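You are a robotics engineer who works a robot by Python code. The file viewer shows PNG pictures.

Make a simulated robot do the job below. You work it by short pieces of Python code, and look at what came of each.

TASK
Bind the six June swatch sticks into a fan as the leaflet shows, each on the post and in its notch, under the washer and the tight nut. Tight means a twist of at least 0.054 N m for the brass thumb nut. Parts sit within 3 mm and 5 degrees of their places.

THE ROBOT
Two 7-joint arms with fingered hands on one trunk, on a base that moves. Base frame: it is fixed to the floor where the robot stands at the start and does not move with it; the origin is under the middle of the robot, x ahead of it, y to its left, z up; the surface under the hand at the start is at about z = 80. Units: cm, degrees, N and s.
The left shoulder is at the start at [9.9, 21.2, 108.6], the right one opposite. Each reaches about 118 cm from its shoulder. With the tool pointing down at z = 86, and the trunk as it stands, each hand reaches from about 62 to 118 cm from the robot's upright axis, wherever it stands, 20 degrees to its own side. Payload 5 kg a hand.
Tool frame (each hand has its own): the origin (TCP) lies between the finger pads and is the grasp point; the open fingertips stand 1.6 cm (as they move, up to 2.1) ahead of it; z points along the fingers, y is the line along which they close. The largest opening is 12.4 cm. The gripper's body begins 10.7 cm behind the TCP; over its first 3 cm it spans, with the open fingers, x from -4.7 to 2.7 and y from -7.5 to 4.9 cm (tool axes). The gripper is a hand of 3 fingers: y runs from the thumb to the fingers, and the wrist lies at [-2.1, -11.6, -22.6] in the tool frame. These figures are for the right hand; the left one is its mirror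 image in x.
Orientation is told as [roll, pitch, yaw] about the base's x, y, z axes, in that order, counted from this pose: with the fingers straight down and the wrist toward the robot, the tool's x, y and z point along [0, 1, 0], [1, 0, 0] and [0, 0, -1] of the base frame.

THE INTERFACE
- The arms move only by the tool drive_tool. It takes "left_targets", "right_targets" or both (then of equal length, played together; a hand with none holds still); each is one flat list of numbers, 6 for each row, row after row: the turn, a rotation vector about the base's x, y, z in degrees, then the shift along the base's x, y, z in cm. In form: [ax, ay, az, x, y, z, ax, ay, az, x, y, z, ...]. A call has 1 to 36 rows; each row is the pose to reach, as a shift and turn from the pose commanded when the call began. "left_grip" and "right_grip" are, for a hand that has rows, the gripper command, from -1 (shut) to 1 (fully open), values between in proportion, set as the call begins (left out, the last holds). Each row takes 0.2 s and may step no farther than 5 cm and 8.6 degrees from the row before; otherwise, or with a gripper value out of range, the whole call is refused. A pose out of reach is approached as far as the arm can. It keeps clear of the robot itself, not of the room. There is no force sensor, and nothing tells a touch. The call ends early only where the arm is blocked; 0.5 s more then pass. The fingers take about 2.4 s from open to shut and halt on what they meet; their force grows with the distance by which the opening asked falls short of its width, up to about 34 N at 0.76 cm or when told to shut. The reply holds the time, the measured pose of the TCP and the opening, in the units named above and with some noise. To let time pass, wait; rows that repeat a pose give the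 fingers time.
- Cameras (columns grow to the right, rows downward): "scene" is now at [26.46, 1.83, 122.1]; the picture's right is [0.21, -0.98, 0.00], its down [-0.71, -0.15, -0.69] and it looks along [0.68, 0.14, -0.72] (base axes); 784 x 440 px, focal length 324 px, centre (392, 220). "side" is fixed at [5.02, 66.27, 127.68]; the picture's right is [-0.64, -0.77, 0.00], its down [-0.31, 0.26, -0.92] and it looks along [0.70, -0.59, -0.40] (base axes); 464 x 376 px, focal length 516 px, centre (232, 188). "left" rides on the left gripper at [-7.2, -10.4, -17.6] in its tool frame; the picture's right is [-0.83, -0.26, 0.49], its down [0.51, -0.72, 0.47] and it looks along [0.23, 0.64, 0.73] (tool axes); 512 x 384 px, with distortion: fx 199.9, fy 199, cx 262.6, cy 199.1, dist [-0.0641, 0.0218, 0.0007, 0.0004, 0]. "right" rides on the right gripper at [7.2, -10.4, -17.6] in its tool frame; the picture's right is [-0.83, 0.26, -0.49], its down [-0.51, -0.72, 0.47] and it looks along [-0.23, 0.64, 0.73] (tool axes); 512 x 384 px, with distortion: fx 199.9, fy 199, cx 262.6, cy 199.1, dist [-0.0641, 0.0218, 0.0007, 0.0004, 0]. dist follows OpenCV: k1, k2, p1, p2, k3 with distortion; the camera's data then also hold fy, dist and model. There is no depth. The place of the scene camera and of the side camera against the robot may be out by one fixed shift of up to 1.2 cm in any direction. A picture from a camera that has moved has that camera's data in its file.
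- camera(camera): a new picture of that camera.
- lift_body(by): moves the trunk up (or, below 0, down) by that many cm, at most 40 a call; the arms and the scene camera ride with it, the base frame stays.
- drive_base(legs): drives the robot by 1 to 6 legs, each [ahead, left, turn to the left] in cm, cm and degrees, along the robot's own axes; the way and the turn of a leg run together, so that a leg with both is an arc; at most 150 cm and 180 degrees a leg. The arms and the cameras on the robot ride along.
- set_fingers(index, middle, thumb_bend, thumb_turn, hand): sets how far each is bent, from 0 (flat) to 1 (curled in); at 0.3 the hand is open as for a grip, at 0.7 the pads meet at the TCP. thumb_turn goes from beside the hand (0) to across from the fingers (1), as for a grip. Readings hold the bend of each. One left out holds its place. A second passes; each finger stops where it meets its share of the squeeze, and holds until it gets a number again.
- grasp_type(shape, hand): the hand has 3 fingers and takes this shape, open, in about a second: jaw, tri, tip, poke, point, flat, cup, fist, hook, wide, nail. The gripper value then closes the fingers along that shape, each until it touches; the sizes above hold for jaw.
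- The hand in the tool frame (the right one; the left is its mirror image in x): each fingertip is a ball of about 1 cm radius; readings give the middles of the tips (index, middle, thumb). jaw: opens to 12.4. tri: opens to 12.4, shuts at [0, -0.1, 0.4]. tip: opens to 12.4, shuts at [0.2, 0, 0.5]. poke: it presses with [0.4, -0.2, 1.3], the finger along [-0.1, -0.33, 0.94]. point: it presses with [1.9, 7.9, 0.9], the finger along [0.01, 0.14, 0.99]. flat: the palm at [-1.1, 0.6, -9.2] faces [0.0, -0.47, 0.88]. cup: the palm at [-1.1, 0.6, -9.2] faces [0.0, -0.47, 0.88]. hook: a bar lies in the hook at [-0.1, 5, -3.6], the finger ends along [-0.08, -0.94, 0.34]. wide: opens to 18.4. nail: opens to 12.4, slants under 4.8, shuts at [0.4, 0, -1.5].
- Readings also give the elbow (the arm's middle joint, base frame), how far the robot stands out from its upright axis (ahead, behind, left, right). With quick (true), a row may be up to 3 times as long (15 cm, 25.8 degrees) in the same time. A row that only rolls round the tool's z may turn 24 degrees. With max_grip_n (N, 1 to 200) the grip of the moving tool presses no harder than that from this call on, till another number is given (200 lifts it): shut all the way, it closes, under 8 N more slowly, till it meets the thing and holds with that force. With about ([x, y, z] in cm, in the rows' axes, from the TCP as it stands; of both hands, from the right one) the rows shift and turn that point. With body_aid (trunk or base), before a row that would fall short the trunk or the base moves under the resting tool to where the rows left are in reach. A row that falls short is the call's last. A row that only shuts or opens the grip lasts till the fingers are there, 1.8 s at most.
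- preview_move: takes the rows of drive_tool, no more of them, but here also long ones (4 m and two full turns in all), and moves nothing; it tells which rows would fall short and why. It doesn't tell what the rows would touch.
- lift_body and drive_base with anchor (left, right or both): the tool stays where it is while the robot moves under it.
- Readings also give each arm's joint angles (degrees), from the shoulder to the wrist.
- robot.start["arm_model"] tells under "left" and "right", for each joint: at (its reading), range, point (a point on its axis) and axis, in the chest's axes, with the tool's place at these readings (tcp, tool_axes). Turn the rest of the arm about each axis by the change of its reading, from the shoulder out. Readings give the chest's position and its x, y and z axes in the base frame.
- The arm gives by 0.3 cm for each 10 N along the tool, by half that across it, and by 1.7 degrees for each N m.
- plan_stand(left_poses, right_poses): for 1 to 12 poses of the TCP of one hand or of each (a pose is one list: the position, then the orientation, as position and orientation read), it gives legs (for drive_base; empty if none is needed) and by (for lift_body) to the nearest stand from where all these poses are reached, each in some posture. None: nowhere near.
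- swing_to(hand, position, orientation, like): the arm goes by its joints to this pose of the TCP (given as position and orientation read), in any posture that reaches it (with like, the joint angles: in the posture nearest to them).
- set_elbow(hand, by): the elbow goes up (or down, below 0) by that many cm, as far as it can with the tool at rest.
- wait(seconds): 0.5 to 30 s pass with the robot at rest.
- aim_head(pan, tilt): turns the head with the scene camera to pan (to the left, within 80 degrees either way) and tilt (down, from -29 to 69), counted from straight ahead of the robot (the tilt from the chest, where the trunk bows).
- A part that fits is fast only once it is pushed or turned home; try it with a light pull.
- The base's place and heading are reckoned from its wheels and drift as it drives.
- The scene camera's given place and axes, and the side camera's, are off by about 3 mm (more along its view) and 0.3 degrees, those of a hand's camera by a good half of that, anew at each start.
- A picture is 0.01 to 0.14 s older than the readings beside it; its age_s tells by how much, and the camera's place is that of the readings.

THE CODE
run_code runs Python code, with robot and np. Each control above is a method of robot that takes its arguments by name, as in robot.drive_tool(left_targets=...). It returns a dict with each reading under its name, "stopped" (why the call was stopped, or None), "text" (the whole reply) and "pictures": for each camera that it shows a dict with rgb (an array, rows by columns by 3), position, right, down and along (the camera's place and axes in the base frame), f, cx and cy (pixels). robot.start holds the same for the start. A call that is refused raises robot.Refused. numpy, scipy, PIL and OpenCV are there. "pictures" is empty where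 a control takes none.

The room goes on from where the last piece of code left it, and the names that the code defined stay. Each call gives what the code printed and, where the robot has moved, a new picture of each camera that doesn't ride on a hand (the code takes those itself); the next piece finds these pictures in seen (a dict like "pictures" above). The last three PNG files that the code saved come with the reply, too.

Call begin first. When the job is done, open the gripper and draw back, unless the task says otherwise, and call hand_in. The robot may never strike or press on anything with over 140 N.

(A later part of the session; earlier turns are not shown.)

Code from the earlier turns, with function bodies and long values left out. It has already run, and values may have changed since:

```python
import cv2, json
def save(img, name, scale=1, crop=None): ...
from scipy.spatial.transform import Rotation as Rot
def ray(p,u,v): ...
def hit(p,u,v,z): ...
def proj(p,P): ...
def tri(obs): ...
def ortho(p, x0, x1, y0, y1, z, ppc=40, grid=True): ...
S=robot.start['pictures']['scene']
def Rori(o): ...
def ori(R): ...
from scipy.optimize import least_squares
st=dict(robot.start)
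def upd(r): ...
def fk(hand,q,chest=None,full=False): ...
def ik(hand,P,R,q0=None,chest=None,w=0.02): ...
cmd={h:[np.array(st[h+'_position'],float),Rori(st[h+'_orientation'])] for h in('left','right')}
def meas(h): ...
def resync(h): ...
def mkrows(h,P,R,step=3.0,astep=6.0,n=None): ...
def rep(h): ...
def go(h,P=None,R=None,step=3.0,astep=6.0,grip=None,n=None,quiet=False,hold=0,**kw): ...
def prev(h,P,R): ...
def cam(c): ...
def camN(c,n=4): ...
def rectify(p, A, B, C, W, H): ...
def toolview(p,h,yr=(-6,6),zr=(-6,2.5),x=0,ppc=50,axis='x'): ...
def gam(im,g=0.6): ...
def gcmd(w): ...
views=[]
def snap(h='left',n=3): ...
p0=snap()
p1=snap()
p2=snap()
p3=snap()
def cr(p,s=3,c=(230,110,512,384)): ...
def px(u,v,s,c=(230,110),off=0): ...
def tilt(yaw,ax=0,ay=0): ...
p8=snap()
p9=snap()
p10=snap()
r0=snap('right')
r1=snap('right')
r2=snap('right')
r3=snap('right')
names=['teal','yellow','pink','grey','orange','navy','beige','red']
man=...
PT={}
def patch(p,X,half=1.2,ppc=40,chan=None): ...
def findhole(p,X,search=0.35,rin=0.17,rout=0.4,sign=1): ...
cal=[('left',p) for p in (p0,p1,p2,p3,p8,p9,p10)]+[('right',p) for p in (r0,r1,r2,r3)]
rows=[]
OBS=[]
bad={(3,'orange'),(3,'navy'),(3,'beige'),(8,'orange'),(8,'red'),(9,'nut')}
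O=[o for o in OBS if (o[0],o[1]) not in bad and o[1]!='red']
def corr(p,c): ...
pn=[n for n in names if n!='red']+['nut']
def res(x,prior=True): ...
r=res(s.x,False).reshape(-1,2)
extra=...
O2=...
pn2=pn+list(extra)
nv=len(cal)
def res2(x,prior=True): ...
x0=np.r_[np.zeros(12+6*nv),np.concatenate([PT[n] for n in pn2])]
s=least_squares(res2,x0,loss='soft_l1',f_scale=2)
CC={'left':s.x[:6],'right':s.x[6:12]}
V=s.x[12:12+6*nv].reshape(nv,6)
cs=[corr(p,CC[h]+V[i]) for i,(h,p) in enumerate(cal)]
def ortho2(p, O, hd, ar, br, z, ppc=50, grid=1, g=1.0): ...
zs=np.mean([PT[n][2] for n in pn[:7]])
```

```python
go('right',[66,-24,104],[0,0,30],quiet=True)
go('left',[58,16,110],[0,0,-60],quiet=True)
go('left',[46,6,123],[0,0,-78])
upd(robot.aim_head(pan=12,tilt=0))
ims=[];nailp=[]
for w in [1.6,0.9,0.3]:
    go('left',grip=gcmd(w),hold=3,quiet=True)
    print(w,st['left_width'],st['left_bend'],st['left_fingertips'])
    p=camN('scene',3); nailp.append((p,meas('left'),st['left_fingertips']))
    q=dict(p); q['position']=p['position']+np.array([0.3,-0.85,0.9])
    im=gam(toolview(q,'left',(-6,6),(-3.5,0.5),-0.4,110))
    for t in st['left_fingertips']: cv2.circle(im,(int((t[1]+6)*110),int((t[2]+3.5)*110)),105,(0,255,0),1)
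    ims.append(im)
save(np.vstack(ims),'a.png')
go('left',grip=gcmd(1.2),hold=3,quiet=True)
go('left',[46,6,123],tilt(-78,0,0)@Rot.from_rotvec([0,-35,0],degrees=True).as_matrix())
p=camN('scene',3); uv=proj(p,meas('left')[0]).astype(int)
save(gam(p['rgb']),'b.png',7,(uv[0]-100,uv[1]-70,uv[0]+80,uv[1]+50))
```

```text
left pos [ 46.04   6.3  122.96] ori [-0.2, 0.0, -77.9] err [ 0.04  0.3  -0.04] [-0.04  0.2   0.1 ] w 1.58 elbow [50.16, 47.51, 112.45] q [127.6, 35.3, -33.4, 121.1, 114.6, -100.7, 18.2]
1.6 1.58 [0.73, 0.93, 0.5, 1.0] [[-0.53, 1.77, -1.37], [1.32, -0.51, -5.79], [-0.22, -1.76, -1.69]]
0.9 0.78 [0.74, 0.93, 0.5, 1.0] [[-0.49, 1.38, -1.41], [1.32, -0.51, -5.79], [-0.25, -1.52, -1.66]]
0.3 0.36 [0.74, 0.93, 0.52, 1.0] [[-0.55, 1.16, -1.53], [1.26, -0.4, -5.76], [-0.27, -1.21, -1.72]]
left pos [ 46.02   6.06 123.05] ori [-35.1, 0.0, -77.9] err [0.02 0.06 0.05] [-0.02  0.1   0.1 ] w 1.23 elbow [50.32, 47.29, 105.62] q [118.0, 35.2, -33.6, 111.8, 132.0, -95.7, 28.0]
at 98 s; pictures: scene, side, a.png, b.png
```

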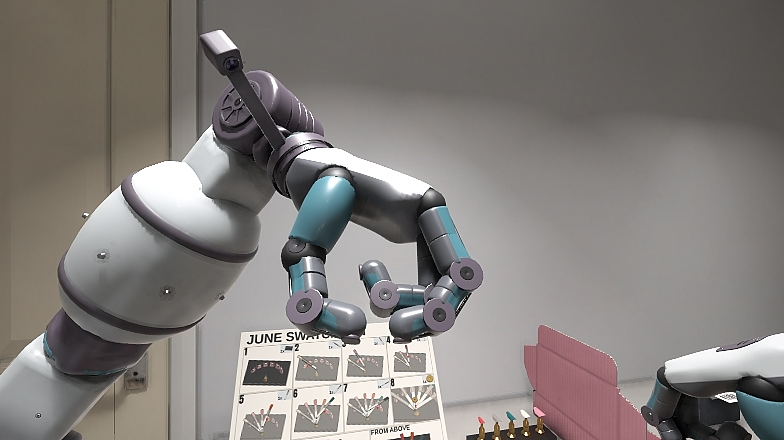

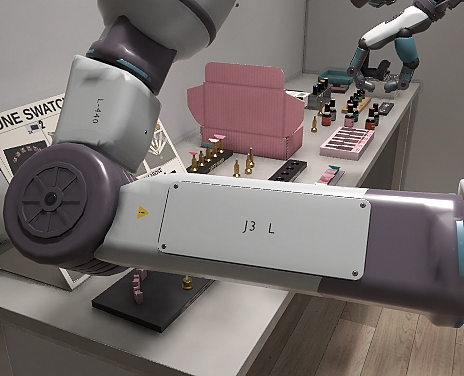

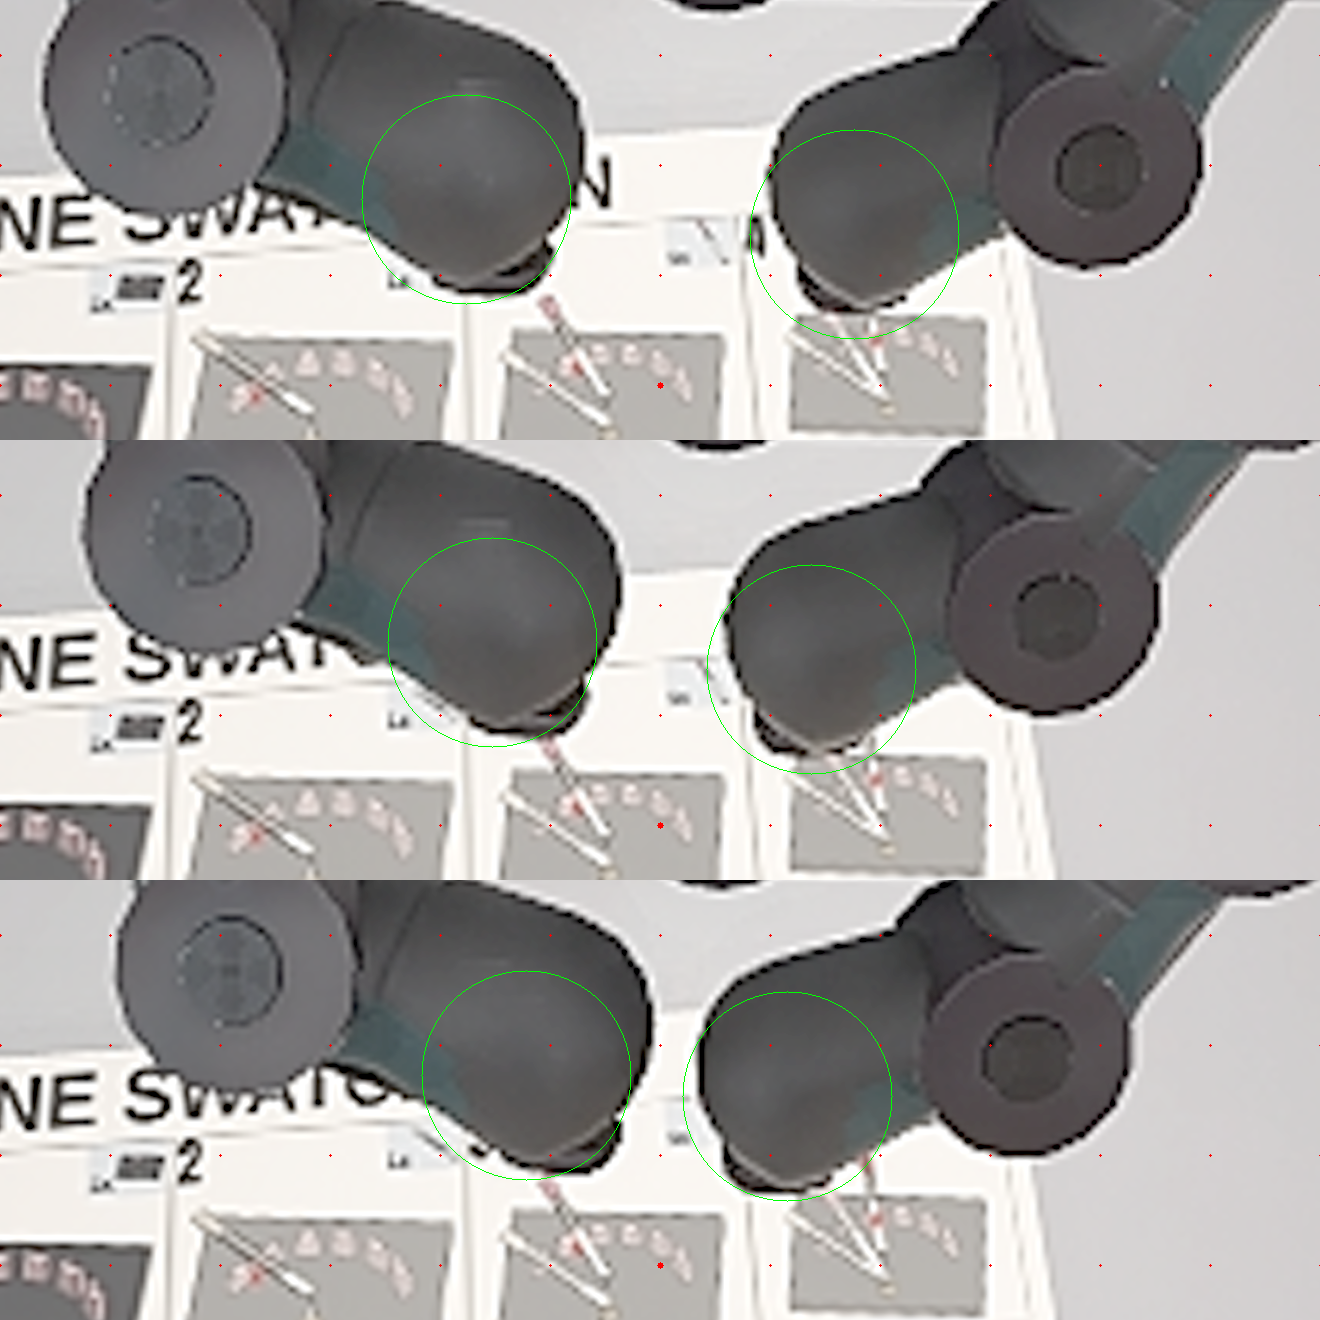

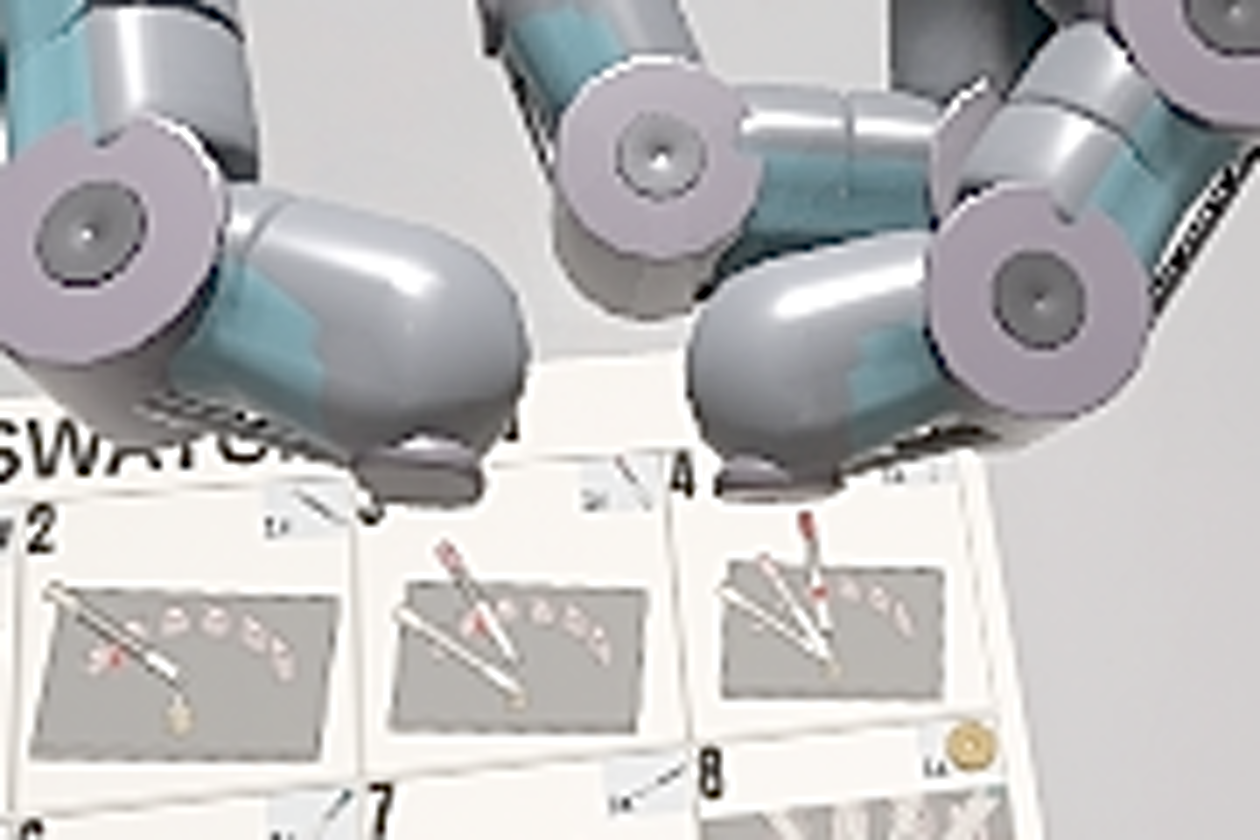

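```python
HS=np.array([[0,0,-1,2.2],[0,-4.5,-2.3,1.4],[0,4.5,-3.5,1.8],[-1,4,-9,2.6],[0,-5,-8,2.2],[-1,-2,-12,4],[-2.1,-8,-18,4.6],[7.2,-10.4,-17.6,2.3],[7.8,-11.6,-19,2.3],[3,-10,-18,2]],float)
def spheres(h,q,chest=None):
    P,R,J=fk(h,q,chest,full=True); s=HS.copy()
    if h=='left': s[:,0]*=-1
    out=[np.r_[P+R@x[:3],x[3]] for x in s]
    W,E,Sh=J[5],J[3],J[1]
    out+=[np.r_[W,5.5],np.r_[J[6],5]]+[np.r_[W+(E-W)*t,r] for t,r in((.28,8.5),(.42,8.5),(.65,5.5),(.85,5.5),(1,6.5))]+[np.r_[E+(Sh-E)*t,6.5] for t in(.2,.4,.6)]
    return np.array(out)
TC=np.array([43.6,34.0]); tn=np.array([np.cos(np.radians(24.6)),np.sin(np.radians(24.6))]); tl=np.array([-tn[1],tn[0]])
def tcoord(P): d=np.asarray(P)[...,:2]-TC; return d@tn,d@tl
def boxd(a,b,z,ar,br,ztop):
    da=np.maximum(np.maximum(ar[0]-a,a-ar[1]),0); db=np.maximum(np.maximum(br[0]-b,b-br[1]),0); dz=np.maximum(z-ztop,0)
    return np.sqrt(da**2+db**2+dz**2)
def envclear(S_,skip=0):
    S_=S_[skip:]; a,b=tcoord(S_[:,:3]); z=S_[:,2]
    d=[boxd(a,b,z,(0,60),(-200,0),80.5),boxd(a,b,z,(10,26),(-25,-3),85.2),boxd(a,b,z,(7,32),(-50,-26),82.5),boxd(a,b,z,(6,22),(-75,-52),83.5),boxd(a,b,z,(22,45),(-72,-50),88),
       boxd(a,b,z,(24,50),(-92,-68),88),boxd(a,b,z,(38,52),(-92,-68),106),boxd(a,b,z,(5,50),(-140,-78),90)]
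    # leaflet: leaning plane
    dl=-((a-31.0)*0.87-(z-80)*0.5); dl=np.where((b<2)&(b>-58)&(z<116),dl,99)
    d.append(dl)
    return (np.min(d,0)-S_[:,3])
def armclear(A,B): return (np.linalg.norm(A[:,None,:3]-B[None,:,:3],axis=-1)-A[:,None,3]-B[None,:,3]).min()
for n,P in dict(leafBL=[74.8,41.3,80],leafTR=[105.8,9.5,105],post=[62.6,26.8,85],boxc=hit(S,640,145,80),boxl=hit(S,580,158,80),boxb=hit(S,530,110,80),tips=hit(S,520,222,80),tipr=hit(S,625,205,80),hold=hit(S,502,188,80),pinkset=hit(S,655,203,80),stand=hit(S,465,135,80)).items(): print(n,np.round(tcoord(P),1))
CP=np.array([7.2,-10.4,-17.6]); CM=np.array([[-0.8298,0.2616,-0.493],[-0.5071,-0.7222,0.4702],[-0.233,0.6401,0.732]]).T
U,_,Vv=np.linalg.svd(CM); CM=U@Vv
def campose(T,az,el,d,xy,roll):
    v=np.array([np.cos(np.radians(el))*np.cos(np.radians(az)),np.cos(np.radians(el))*np.sin(np.radians(az)),-np.sin(np.radians(el))])
    C=np.array(T)-d*v; vt=CM@np.array([xy[0],xy[1],1.]); vt/=np.linalg.norm(vt)
    zt=np.array([0,0,1.]); e1=zt-vt*(vt@zt); e1/=np.linalg.norm(e1); A=np.stack([vt,e1,np.cross(vt,e1)],1)
    up=np.array([0,0,1.]); f1=up-v*(v@up); f1/=np.linalg.norm(f1); f1=Rot.from_rotvec(v*np.radians(roll)).apply(f1); B=np.stack([v,f1,np.cross(v,f1)],1)
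    R=B@A.T; return C-R@CP,R
def leftq(P,yaw): return ik('left',np.array(P,float),Rori([0,0,yaw]),q0=[97,45,-45,110,85,-80,yaw+55])[0]
def search(T,az,el,d,lefts,top=6):
    out=[]
    for xy in [(-1.1,0),(-1.05,-.6),(-1.05,.6),(-.6,-.75),(-.7,.7),(-.1,-.8),(-.7,0),(.5,-.75)]:
        for roll in range(-180,180,20):
            P,R=campose(T,az,el,d,xy,roll)
            hs=np.c_[HS[:,:3]@R.T+P,HS[:,3]]
            if envclear(hs).min()<0.5: continue
            if min(armclear(hs,l) for l in lefts)<0.5: continue
            best=None
            for q0 in([110,40,-60,110,60,-70,30],[100,30,-60,80,-30,0,0],[90,30,-40,80,120,0,0]):
                q,e=ik('right',P,R,q0)
                if e<.1:
                    s_=spheres('right',q); c=envclear(s_).min(); c2=min(armclear(s_,l) for l in lefts)
                    if best is None or min(c,c2)>best[0]: best=(min(c,c2),c,c2,xy,roll,P,R,q)
            if best: out.append(best)
    out.sort(key=lambda x:-x[0])
    for o in out[:top]: print(np.round(o[1:3],1),o[3],o[4],np.round(o[5],1),np.round(ori(o[6])),np.round(o[7]))
    return out
post=np.array([62.6,26.8,85.0])
lefts=[]
for a in (55,33,11,-11,-33,-55):
    hd=21.6+a; lefts.append(spheres('left',leftq(post+4.8*np.array([np.cos(np.radians(hd)),np.sin(np.radians(hd)),0])+[0,0,-2],hd-90)))
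for az,el,d in [(30,30,12),(50,30,12),(30,15,12)]:
    print(az,el,d); search(post,az,el,d,lefts)
```

```text
leafBL [31.4 -6.4]
leafTR [ 46.4 -48.2]
post [ 14.3 -14.5]
boxc [ 21.3 -92.3]
boxl [ 19.8 -75.6]
boxb [ 42.  -75.9]
tips [  4.9 -53.2]
tipr [  4.6 -74.7]
hold [ 14.2 -54.3]
pinkset [  3.8 -80.6]
stand [ 34.2 -54.3]
30 30 12
50 30 12
30 15 12
[4.5 1.1] (-1.05, -0.6) 100 [72.3 15.  94.8] [-67. -41.  50.] [ 80.   7. -67. 118. -46. -84.  16.]
[0.7 0.9] (-1.05, 0.6) 100 [73.7 17.  90.4] [ 46. -66. -31.] [ 35. -23. -28. 115. -60. -16.  49.]
[3.2 0.7] (-1.05, -0.6) 120 [72.2 12.  89.3] [-41. -44.  27.] [ 80.   9. -67. 118. -40. -94.  33.]
[2.  0.6] (-1.1, 0) 120 [73.4 15.4 89.9] [-16. -61.  18.] [ 95.  18. -84. 118. -37. -90.  72.]
at 98 s; pictures: none, as the robot has not moved
```

```python
res_={}
for az,el,d in [(22,30,17),(45,30,17),(22,18,16),(45,18,16)]:
    print(az,el,d); res_[(az,el,d)]=search(post,az,el,d,lefts,4)
ea=np.array([np.cos(np.radians(31)),np.sin(np.radians(31)),0]); eb=np.array([-ea[1],ea[0],0])
G=PT['beige']+4.5*ea
lt=[spheres('left',leftq(G+[0,0,-.8],-59))]
for az,el,d in [(31,15,16),(31,25,16)]:
    print('tray',az,el,d); res_[('t',az,el,d)]=search(G,az,el,d,lt,4)
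```

```text
22 30 17
[6.8 4.5] (-1.05, -0.6) 120 [67.1  9.6 91.4] [-42. -29.  20.] [ 142.    6. -112.  122.   33. -115.   89.]
[3.9 3. ] (-1.1, 0) 120 [68.8 12.8 91.3] [-21. -46.  14.] [ 77.   7. -63. 124. -37. -97.  39.]
[9.4 2.3] (-1.05, -0.6) 100 [68.8 13.  96.4] [-61. -27.  39.] [ 107.    8.  -83.  120.  -16. -115.   26.]
[2.5 2. ] (-1.05, 0.6) 100 [69.4 14.4 91.5] [ 22. -56. -18.] [  78.   12.  -69.  124.  135.   90. -107.]
45 30 17
[6.7 3. ] (-1.05, -0.6) 120 [73.4 12.7 91.4] [-42. -29.  43.] [ 93.  16. -68. 122.  -9. -91.  28.]
[4.4 2.3] (-1.1, 0) 120 [73.7 16.3 91.3] [-21. -46.  37.] [ 65.   3. -43. 122. -17. -65.  16.]
[2.  3.5] (-1.05, -0.6) 140 [71.5 10.2 85.9] [-23. -26.  24.] [ 94.  18. -70. 122.  -0. -99.  47.]
[8.9 1.9] (-1.05, -0.6) 100 [73.7 16.5 96.4] [-61. -27.  62.] [ 91.  13. -66. 121. -15. -81.   9.]
22 18 16
[4.9 4.3] (-1.05, -0.6) 120 [66.8  9.5 90.4] [-41. -41.  19.] [  90.   10.  -77.  123.  -36. -115.   37.]
[6.7 3.7] (-1.05, -0.6) 100 [67.5 12.5 95.9] [-66. -39.  41.] [  95.    8.  -80.  122.  -39. -108.   21.]
[3.  3.1] (-1.1, 0) 120 [68.4 12.6 90.9] [-17. -58.  11.] [  99.   16.  -88.  124.  -34. -107.   69.]
[1.8 2. ] (-1.05, 0.6) 100 [69.  14.2 91.3] [ 40. -64. -34.] [ 90.  17. -85. 121. -51. -97.  93.]
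45 18 16
[4.9 2.8] (-1.05, -0.6) 120 [73.2 12.5 90.4] [-41. -41.  42.] [ 69.   8. -52. 123. -29. -74.  16.]
[3.5 2.6] (-1.1, 0) 120 [73.5 16.  90.9] [-17. -58.  34.] [ 40. -23. -25. 122.  -9. -38. -21.]
[6.6 2.3] (-1.05, -0.6) 100 [72.7 15.5 95.9] [-66. -39.  64.] [ 64.   2. -48. 123. -32. -60.  -7.]
[3.7 2.2] (-1.1, 0) -20 [51.8 37.7 90.8] [-106.   46.  134.] [ 138.    5. -116.  123.  164.   35.  160.]
tray 31 15 16
[2.4 5.4] (-1.05, -0.6) 100 [ 85.8 -13.8  92.7] [-67. -41.  51.] [ 94.  46. -71. 119. -30. -64.  44.]
[2.4 3.6] (-1.1, 0) 100 [ 86.6 -10.3  92.5] [-54. -58.  57.] [ 59.  24. -25. 115. -19. -27.  19.]
[2.1 2.3] (-1.1, 0) 80 [85.2 -6.1 96. ] [-79. -46.  82.] [ 63.  27. -30. 116. -14. -21.   3.]
[2.1 2.9] (-1.05, -0.6) 80 [84.6 -9.4 97.1] [-88. -32.  69.] [ 97.  45. -75. 120. -39. -59.  33.]
tray 31 25 16
[3.4 4.8] (-1.05, -0.6) 100 [ 87.5 -12.8  92.8] [-63. -32.  49.] [ 99.  44. -72. 117. -15. -65.  33.]
[2.4 3.6] (-1.1, 0) 100 [88.2 -9.3 92.2] [-48. -49.  52.] [ 79.  40. -49. 115. -17. -42.  39.]
[4.5 2.3] (-1.1, 0) 80 [87.2 -4.8 95.4] [-69. -39.  75.] [ 64.  18. -23. 115.  14. -33. -31.]
[4.6 2.1] (-1.05, -0.6) 80 [86.9 -8.1 96.9] [-81. -24.  66.] [ 67.  19. -29. 118. -11. -45. -29.]
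at 98 s; pictures: none, as the robot has not moved
```

```python
other={'left':'right','right':'left'}
def pathcheck(h,P,R,n=8):
    P0,Rc=cmd[h]; rv=Rot.from_matrix(R@Rc.T).as_rotvec(); q=st[h+'_joint angles']; so=spheres(other[h],st[other[h]+'_joint angles'])
    ce=ca=99;em=0
    for t in np.arange(1,n+1)/n:
        q,e=ik(h,P0+(P-P0)*t,Rot.from_rotvec(rv*t).as_matrix()@Rc,q); s_=spheres(h,q)
        ce=min(ce,envclear(s_).min()); ca=min(ca,armclear(s_,so)); em=max(em,e)
    return ce,ca,em
def clear_now():
    a=spheres('left',st['left_joint angles']); b=spheres('right',st['right_joint angles'])
    return np.round([envclear(a,3).min(),envclear(b,3).min(),armclear(a,b)],1)
def sgo(h,P,R,seg=12,aseg=30,minc=0.8,quiet=False,**kw):
    R=np.array(R,float); P=np.array(P,float)
    if R.shape==(3,): R=Rori(R)
    P0,Rc=cmd[h]; rv=Rot.from_matrix(R@Rc.T).as_rotvec()
    n=max(1,int(np.ceil(np.linalg.norm(P-P0)/seg)),int(np.ceil(np.degrees(np.linalg.norm(rv))/aseg)))
    for t in np.arange(1,n+1)/n:
        Pt,Rt=P0+(P-P0)*t,Rot.from_rotvec(rv*t).as_matrix()@Rc
        c=pathcheck(h,Pt,Rt,4)
        if c[0]<minc or c[1]<minc or c[2]>0.3: raise RuntimeError('path check %s at t=%.2f: %s'%(h,t,np.round(c,1)))
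        r=go(h,Pt,Rt,quiet=True,**kw)
        if r.get('stopped') or np.linalg.norm(meas(h)[0]-Pt)>0.6: raise RuntimeError('move fell short')
    if not quiet: rep(h); print('clear',clear_now())
def shot(h,n=3):
    p=camN(h,n); p=corr(p,CC[h]); p['tcp']=meas(h); return p
def virt(p,T,half=4,N=700,up=(0,0,1),g=1.0):
    # virtual upright camera aimed at T; half = half width in cm at T
    o=np.array(p['position']); v=np.array(T,float)-o; d=np.linalg.norm(v); v/=d
    r=np.cross(v,up); r/=np.linalg.norm(r); dn=np.cross(v,r); f=N/2/half*d
    q=dict(position=o,right=r,down=dn,along=v,f=f,cx=(N-1)/2,cy=(N-1)/2)
    U,V_=np.meshgrid(np.arange(N),np.arange(N)); P=o+v+((U-q['cx'])/f)[...,None]*r+((V_-q['cy'])/f)[...,None]*dn
    uv=proj(p,P).astype(np.float32); im=cv2.remap(np.asarray(p['rgb']),uv[...,0],uv[...,1],cv2.INTER_CUBIC)
    q['rgb']=gam(im,g) if g!=1 else im
    return q
upd(robot.aim_head(pan=22,tilt=46))
sgo('left',[58,22,112],[0,0,-50]); sgo('left',[62,42,104],[0,0,-30])
P,R=campose(post,22,30,17,(-1.05,-.6),120)
sgo('right',P+[0,-6,8],R); sgo('right',P,R)
j0=shot('right'); save(j0,'a.png',2); save(virt(j0,post+[2,1,-1],9,1100),'b.png')
```

```text
left pos [ 58.05  22.18 111.83] ori [-0.3, -0.2, -50.2] err [ 0.05  0.18 -0.17] [-0.35  0.1  -0.2 ] w 1.23 elbow [36.62, 60.58, 103.65] q [109.3, 57.7, -30.9, 122.1, 98.9, -96.1, 12.8]
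clear [26.3 25.7 38.3]
left pos [ 62.04  42.03 103.72] ori [-0.3, 0.0, -30.1] err [ 0.04  0.03 -0.28] [-0.26  0.15 -0.1 ] w 1.23 elbow [18.33, 68.46, 106.13] q [88.6, 82.0, -25.6, 116.4, 96.2, -79.4, 3.1]
clear [20.4 25.4 57.9]
right pos [66.95  3.64 99.23] ori [-41.8, -29.5, 19.5] err [-0.12  0.06 -0.13] [ 0.09 -0.12 -0.09] w 1.48 elbow [54.44, -31.11, 122.56] q [144.6, 16.1, -104.6, 128.6, 32.9, -115.3, 80.8]
clear [20.6 17.6 25.4]
right pos [66.9   9.6  91.39] ori [-41.8, -29.5, 19.5] err [-0.17  0.02  0.03] [ 0.09 -0.12 -0.09] w 1.48 elbow [56.45, -22.84, 119.53] q [141.8, 5.7, -111.5, 121.8, 32.6, -115.3, 89.2]
clear [20.4  8.2 21.9]
at 110 s; pictures: scene, side, a.png, b.png
```

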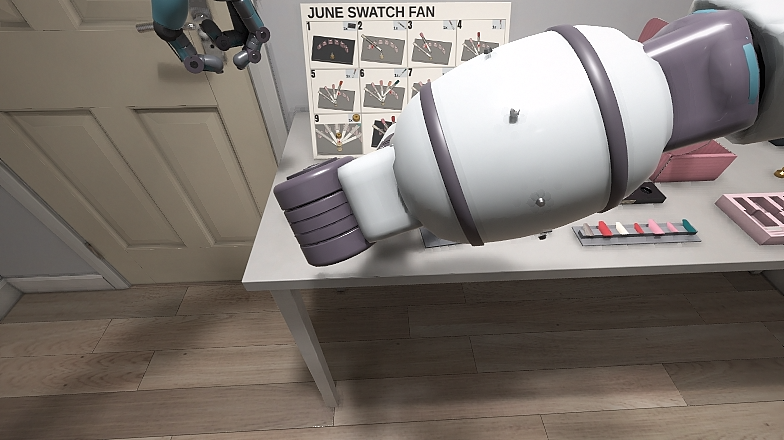

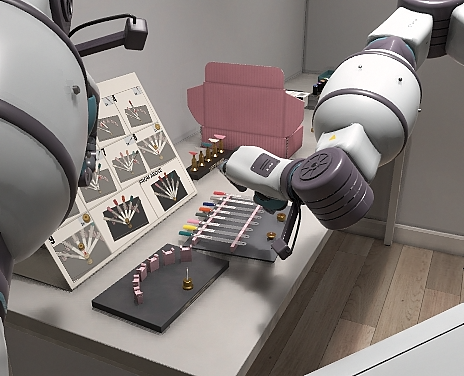

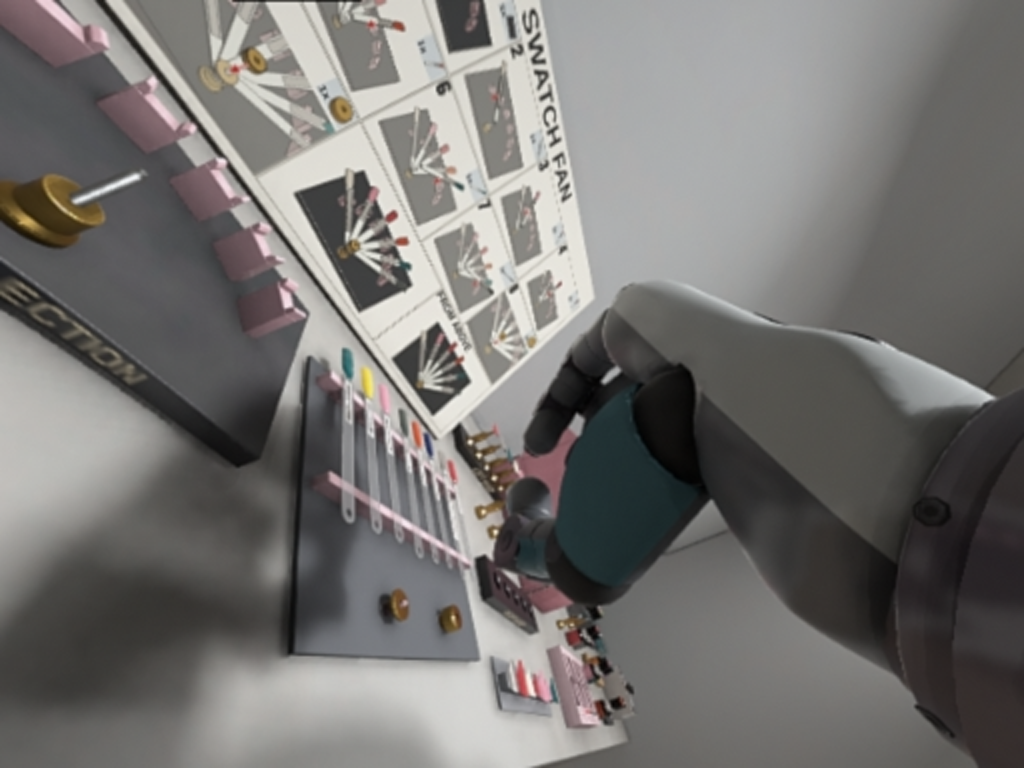

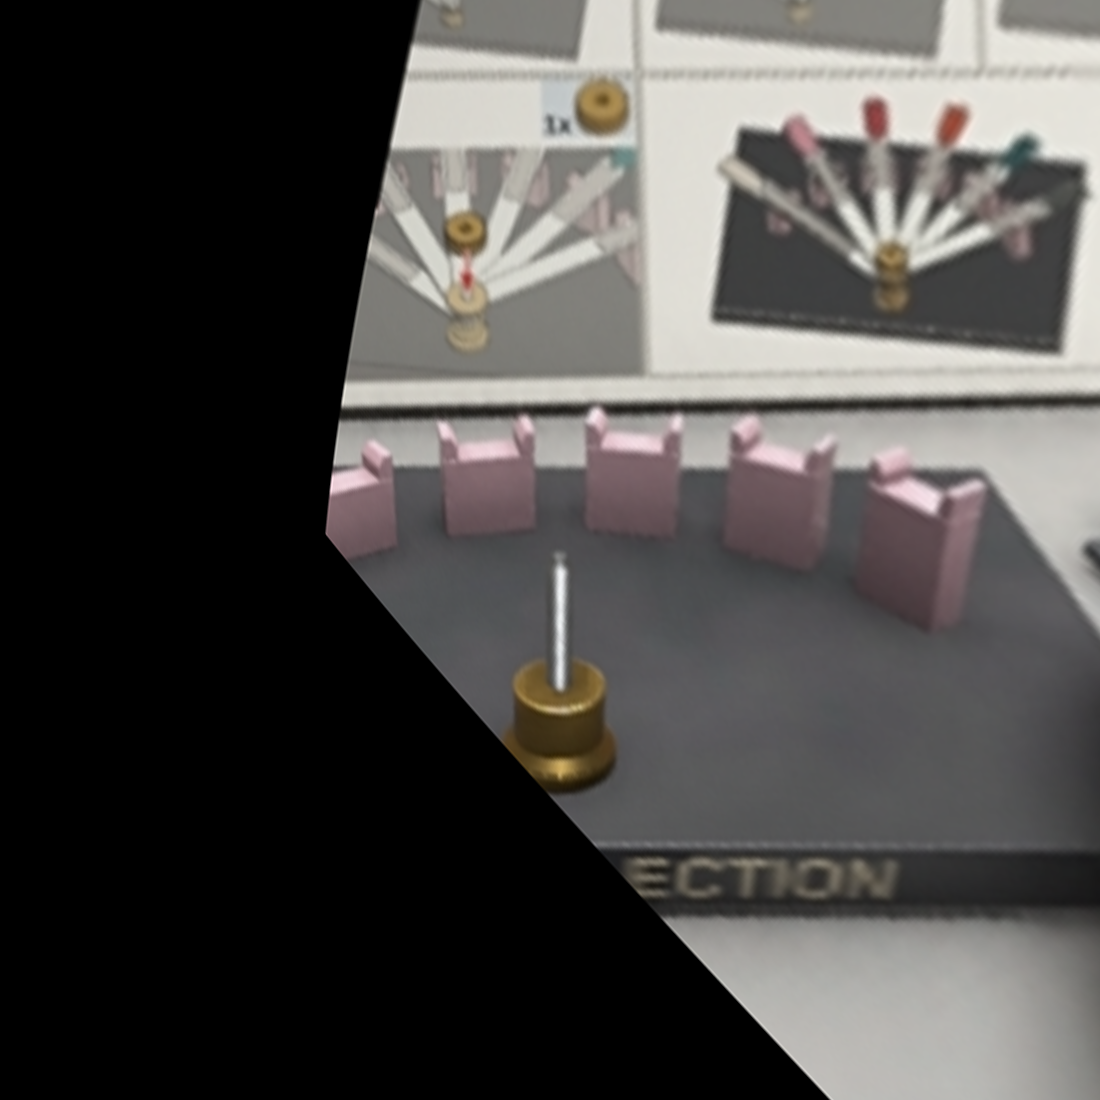

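```python
P,R=campose(post,55,32,17,(-.85,-.35),120); sgo('right',P,R); j1=shot('right')
P,R=campose(post,8,36,18,(-.8,-.3),115); sgo('right',P,R); j2=shot('right')
P,R=campose(post,25,14,17,(-.8,-.3),105); sgo('right',P,R); j3=shot('right')
T=post+[3,1.3,-1]
v0,v1,v2,v3=[virt(j,T,9,1100) for j in (j0,j1,j2,j3)]
save(v1['rgb'][250:950],'a.png'); save(v2['rgb'][250:950],'b.png'); save(v3['rgb'][250:950],'c.png')
```

```text
right pos [75.58 18.56 90.86] ori [-39.9, -27.8, 61.4] err [ 0.11 -0.23 -0.22] [-0.22  0.17 -0.33] w 1.48 elbow [54.94, -32.73, 119.93] q [141.0, 17.8, -114.6, 116.8, 9.4, -61.8, 73.5]
clear [20.6  7.1 16.6]
right pos [66.44 13.31 92.48] ori [-43.2, -23.1, 22.0] err [ 0.07 -0.09 -0.  ] [0.32 0.08 0.19] w 1.48 elbow [56.74, -20.37, 119.88] q [140.2, 2.9, -107.3, 117.5, 36.4, -113.4, 81.6]
clear [20.6  9.5 17.6]
right pos [68.12 15.67 94.46] ori [-62.8, -40.1, 53.7] err [-0.11 -0.14 -0.15] [-0.2   0.2   0.14] w 1.48 elbow [55.72, -19.74, 122.93] q [144.9, 1.9, -122.3, 124.2, 5.5, -108.9, 83.3]
clear [20.4  6.5 16.5]
at 118 s; pictures: scene, side, a.png, b.png, c.png
```

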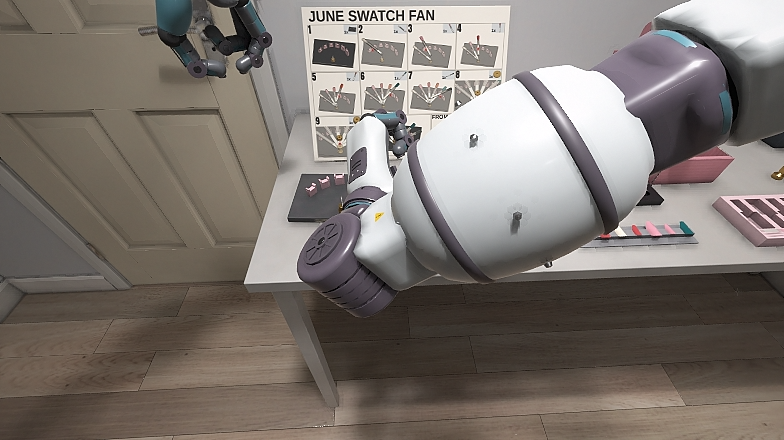

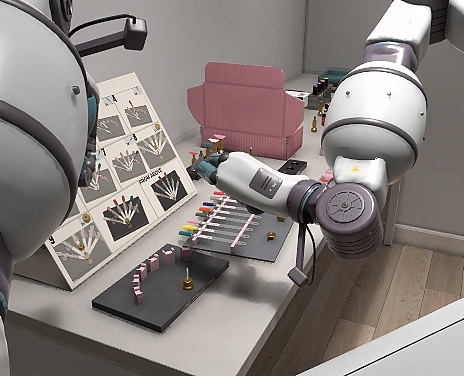

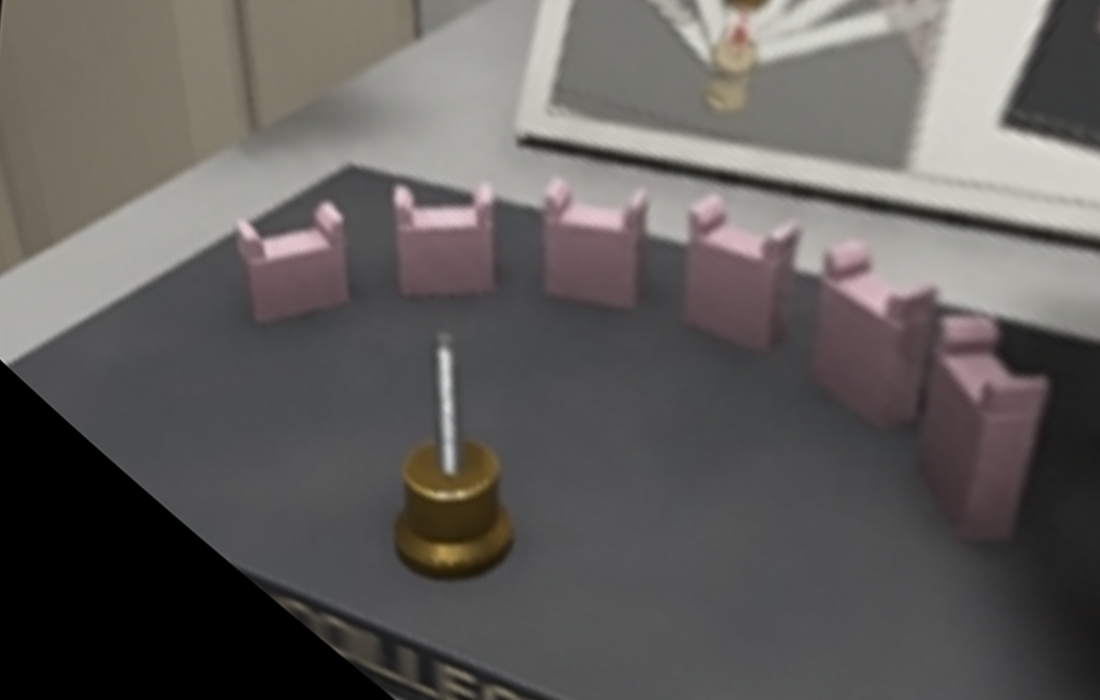

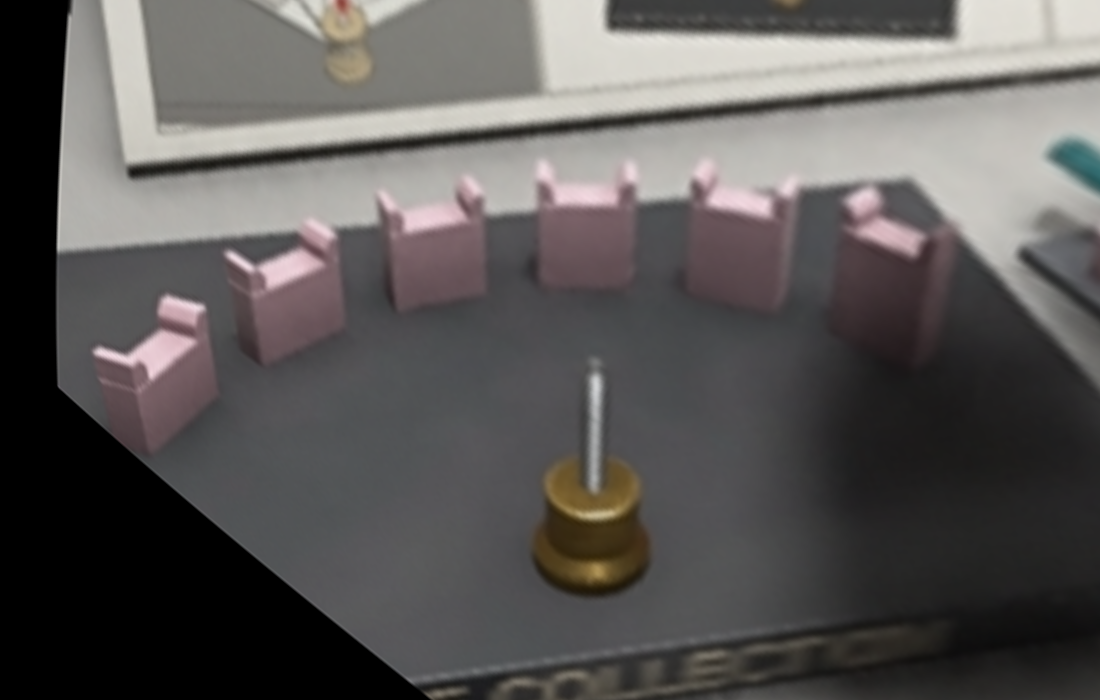

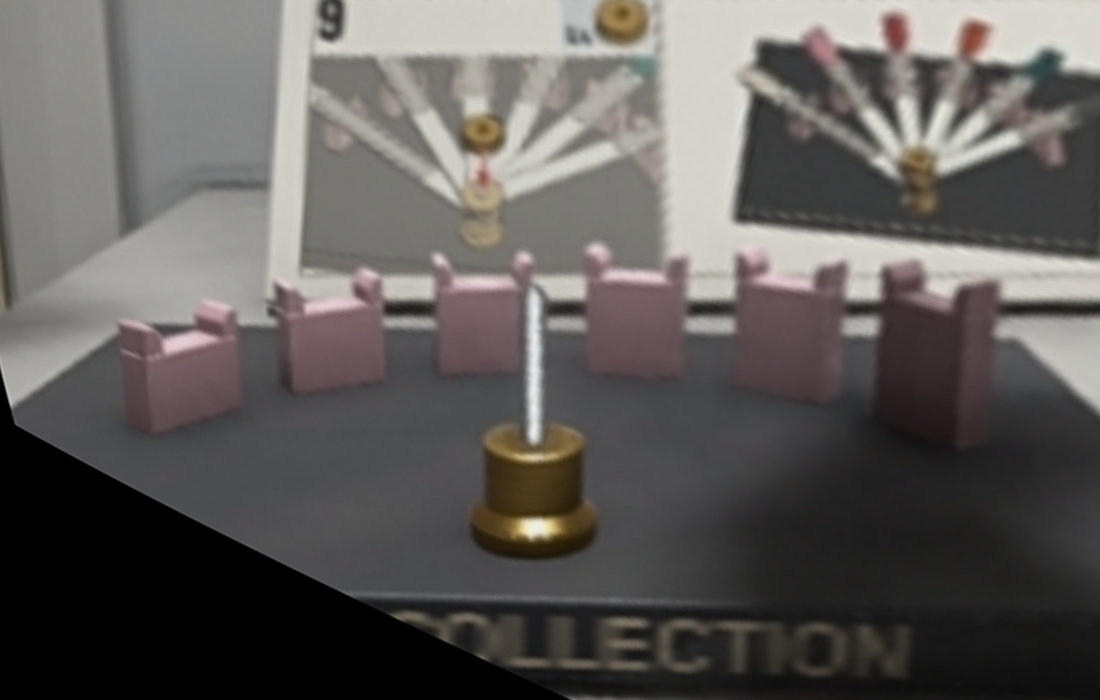

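```python
JO={1:dict(top=(444,337),sh=(451,470),L=[(257,323),(402,295),(546,294),(686,322),(812,378),(920,463)],R=[(349,300),(494,292),(634,307),(765,352),(880,428),(965,540)],F=[(298,253),(446,226),(593,225),(730,251),(858,305),(962,382)]),
2:dict(top=(595,360),sh=(593,488),L=[(150,451),(264,363),(397,310),(541,287),(686,295),(832,328)],R=[(219,396),(346,325),(487,294),(633,287),(776,312),(912,367)],F=[(172,360),(295,277),(436,226),(587,205),(738,213),(882,245)]),
3:dict(top=(535,283),sh=(534,442),L=[(153,432),(296,394),(440,373),(590,373),(737,386),(876,417)],R=[(242,407),(385,380),None,(680,377),(826,404),(958,448)],F=[(192,346),(335,310),(483,286),(637,279),(783,286),(918,301)])}
vs={1:v1,2:v2,3:v3}
def hv(h): return np.array([np.cos(np.radians(h)),np.sin(np.radians(h)),0])
Z=np.array([0,0,1.])
def jigpts(m):
    x0,y0,z0,h,da,rf,hw,hf,t,hs,ht=m; o=np.array([x0,y0,z0]); d=dict(top=o+ht*Z,sh=o+hs*Z,L=[],R=[],F=[])
    for i in range(6):
        a=h+(2.5-i)*da; c=o+rf*hv(a); d['L'].append(c+hw*hv(a+90)); d['R'].append(c-hw*hv(a+90)); d['F'].append(c+(hf+i*t)*Z)
    return d
def rj(x):
    d=jigpts(x[:11]); V=x[11:].reshape(3,6); r=[]
    for k in (1,2,3):
        c=corr(vs[k],V[k-1])
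        for n in('top','sh'): r.append(proj(c,d[n])-np.array(JO[k][n])-[0,250])
        for n in 'LRF':
            for i in range(6):
                if JO[k][n][i]: r.append(proj(c,d[n][i])-np.array(JO[k][n][i])-[0,250])
    return np.r_[np.concatenate(r)/2,(V/[.2,.2,.2,.1,.1,.1]).ravel()]
s=least_squares(rj,np.r_[62.6,26.8,81.3,21.6,22,7.2,.9,1.4,.2,1.4,3.6,np.zeros(18)])
JM=s.x[:11]; print(dict(zip('x0 y0 z0 h da rf hw hf t hs ht'.split(),np.round(JM,3)))); print(s.x[11:].reshape(3,6), s.fun[:-18].std()*2)
jv=[corr(vs[k],s.x[11:].reshape(3,6)[k-1]) for k in (1,2,3)]
# close-up of the post and one notch
pt=jigpts(JM)
a=virt(j0,pt['top']-[0,0,1],1.6,640); b=virt(j3,pt['F'][3],1.6,640)
save(np.hstack([a['rgb'],b['rgb']]),'a.png')
sgo('right',[66,-2,102],[-20,-15,30]); sgo('right',[70,-18,102],[0,0,30])
```

```text
{'x0': np.float64(62.67), 'y0': np.float64(26.923), 'z0': np.float64(81.319), 'h': np.float64(21.315), 'da': np.float64(21.858), 'rf': np.float64(7.838), 'hw': np.float64(0.937), 'hf': np.float64(1.37), 't': np.float64(0.184), 'hs': np.float64(1.347), 'ht': np.float64(3.671)}
[[ 0.012  0.142 -0.03  -0.029 -0.008  0.025]
 [ 0.09  -0.14   0.011 -0.     0.004 -0.118]
 [-0.004  0.031  0.104  0.062  0.032  0.099]] 1.528536991433627
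right pos [ 65.95  -2.1  102.14] ori [-19.8, -14.9, 30.0] err [-0.05 -0.1   0.14] [0.12 0.18 0.05] w 1.48 elbow [45.33, -49.75, 124.09] q [150.1, 40.9, -97.5, 133.4, 53.2, -77.9, 65.6]
clear [20.4 24.8 35.1]
right pos [ 69.96 -18.15 101.75] ori [0.1, 0.0, 30.2] err [-0.04 -0.15 -0.25] [0.09 0.05 0.2 ] w 1.48 elbow [34.57, -61.16, 117.78] q [146.2, 60.6, -94.1, 118.0, 87.1, -64.5, 30.8]
clear [20.6 24.8 52.5]
at 124 s; pictures: scene, side, a.png
```

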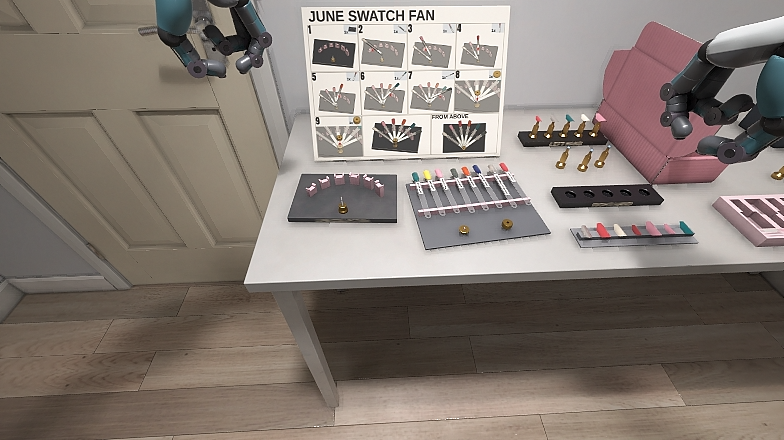

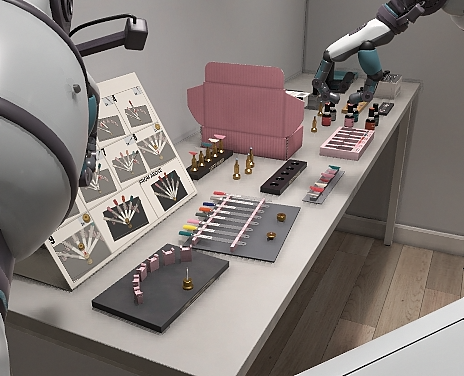

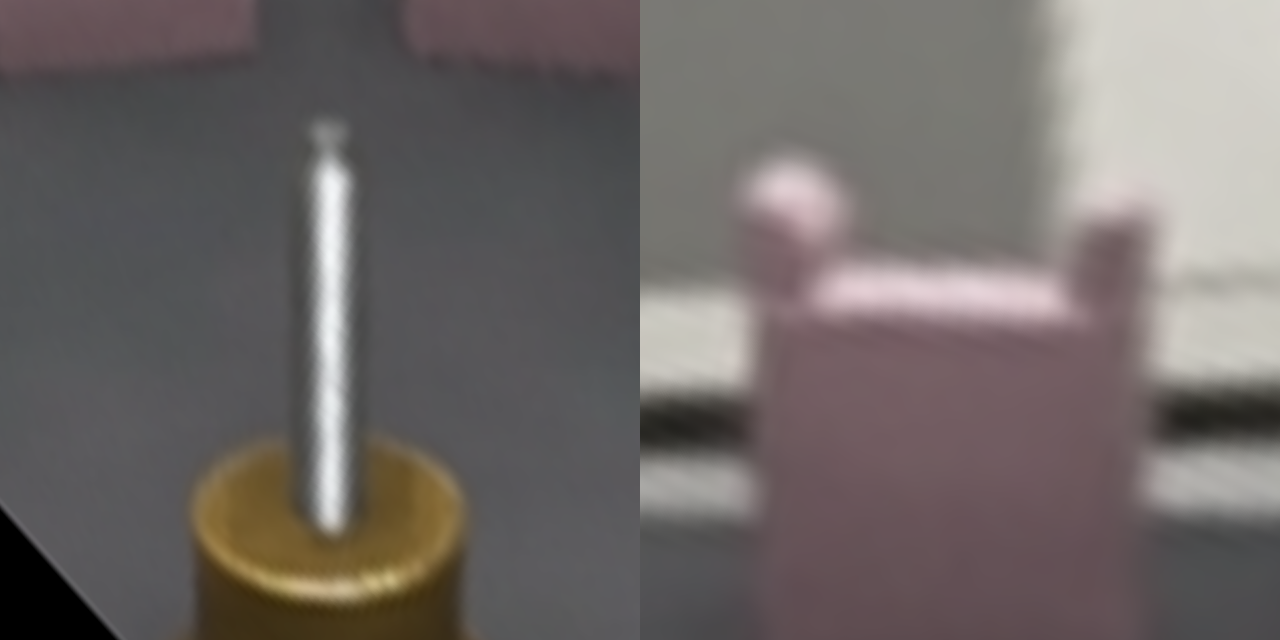

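```python
NAIL=np.array([-0.4,0.0,-0.68])   # middle between the nail undersides, left tool frame
def nailpose(N,hd,ax=-4,ay=0):
    R=tilt(hd-90,ax,ay); return np.array(N)-R@NAIL,R
hd=30.2; G=PT['beige']+5.0*hv(hd)
go('left',grip=gcmd(1.5),hold=2,quiet=True)
sgo('left',[66,20,102],[0,0,-55],quiet=True)
sgo('left',*nailpose(G+6*Z,hd),quiet=True)
go('left',*nailpose(G+1.5*Z,hd),step=1.5)
Pr,Rr_=campose(G,hd,18,16,(-1.0,-.55),100)
sgo('right',Pr+[-3,-3,7],Rr_,quiet=True); sgo('right',Pr,Rr_)
def both(T,half=4,g=0.7,n=3):
    l=shot('left',n); r=shot('right',n)
    vl=virt(l,T,half,700,g=g); vr=virt(r,T,half,700,g=g)
    return l,r,vl,vr
l,r,vl,vr=both(G,5)
save(np.hstack([vl['rgb'],vr['rgb']]),'a.png')
print(st['left_fingertips'])
```

```text
left pos [80.23  0.22 82.62] ori [-0.2, -3.9, -59.8] err [ 0.12 -0.   -0.07] [-0.01  0.22 -0.01] w 1.43 elbow [47.44, 42.92, 88.52] q [94.5, 30.4, -50.3, 97.2, 69.6, -72.6, -7.7]
right pos [ 86.83 -12.75  92.55] ori [-65.8, -37.7, 51.3] err [ 0.01 -0.04 -0.12] [-0.08  0.05 -0.12] w 1.48 elbow [45.96, -52.63, 106.61] q [124.5, 45.0, -107.0, 117.1, -21.6, -72.0, 62.1]
clear [1.4 3.2 3.7]
[[-0.45, 1.61, -1.38], [1.26, -0.4, -5.76], [-0.35, -1.82, -1.64]]
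at 138 s; pictures: scene, side, a.png
```

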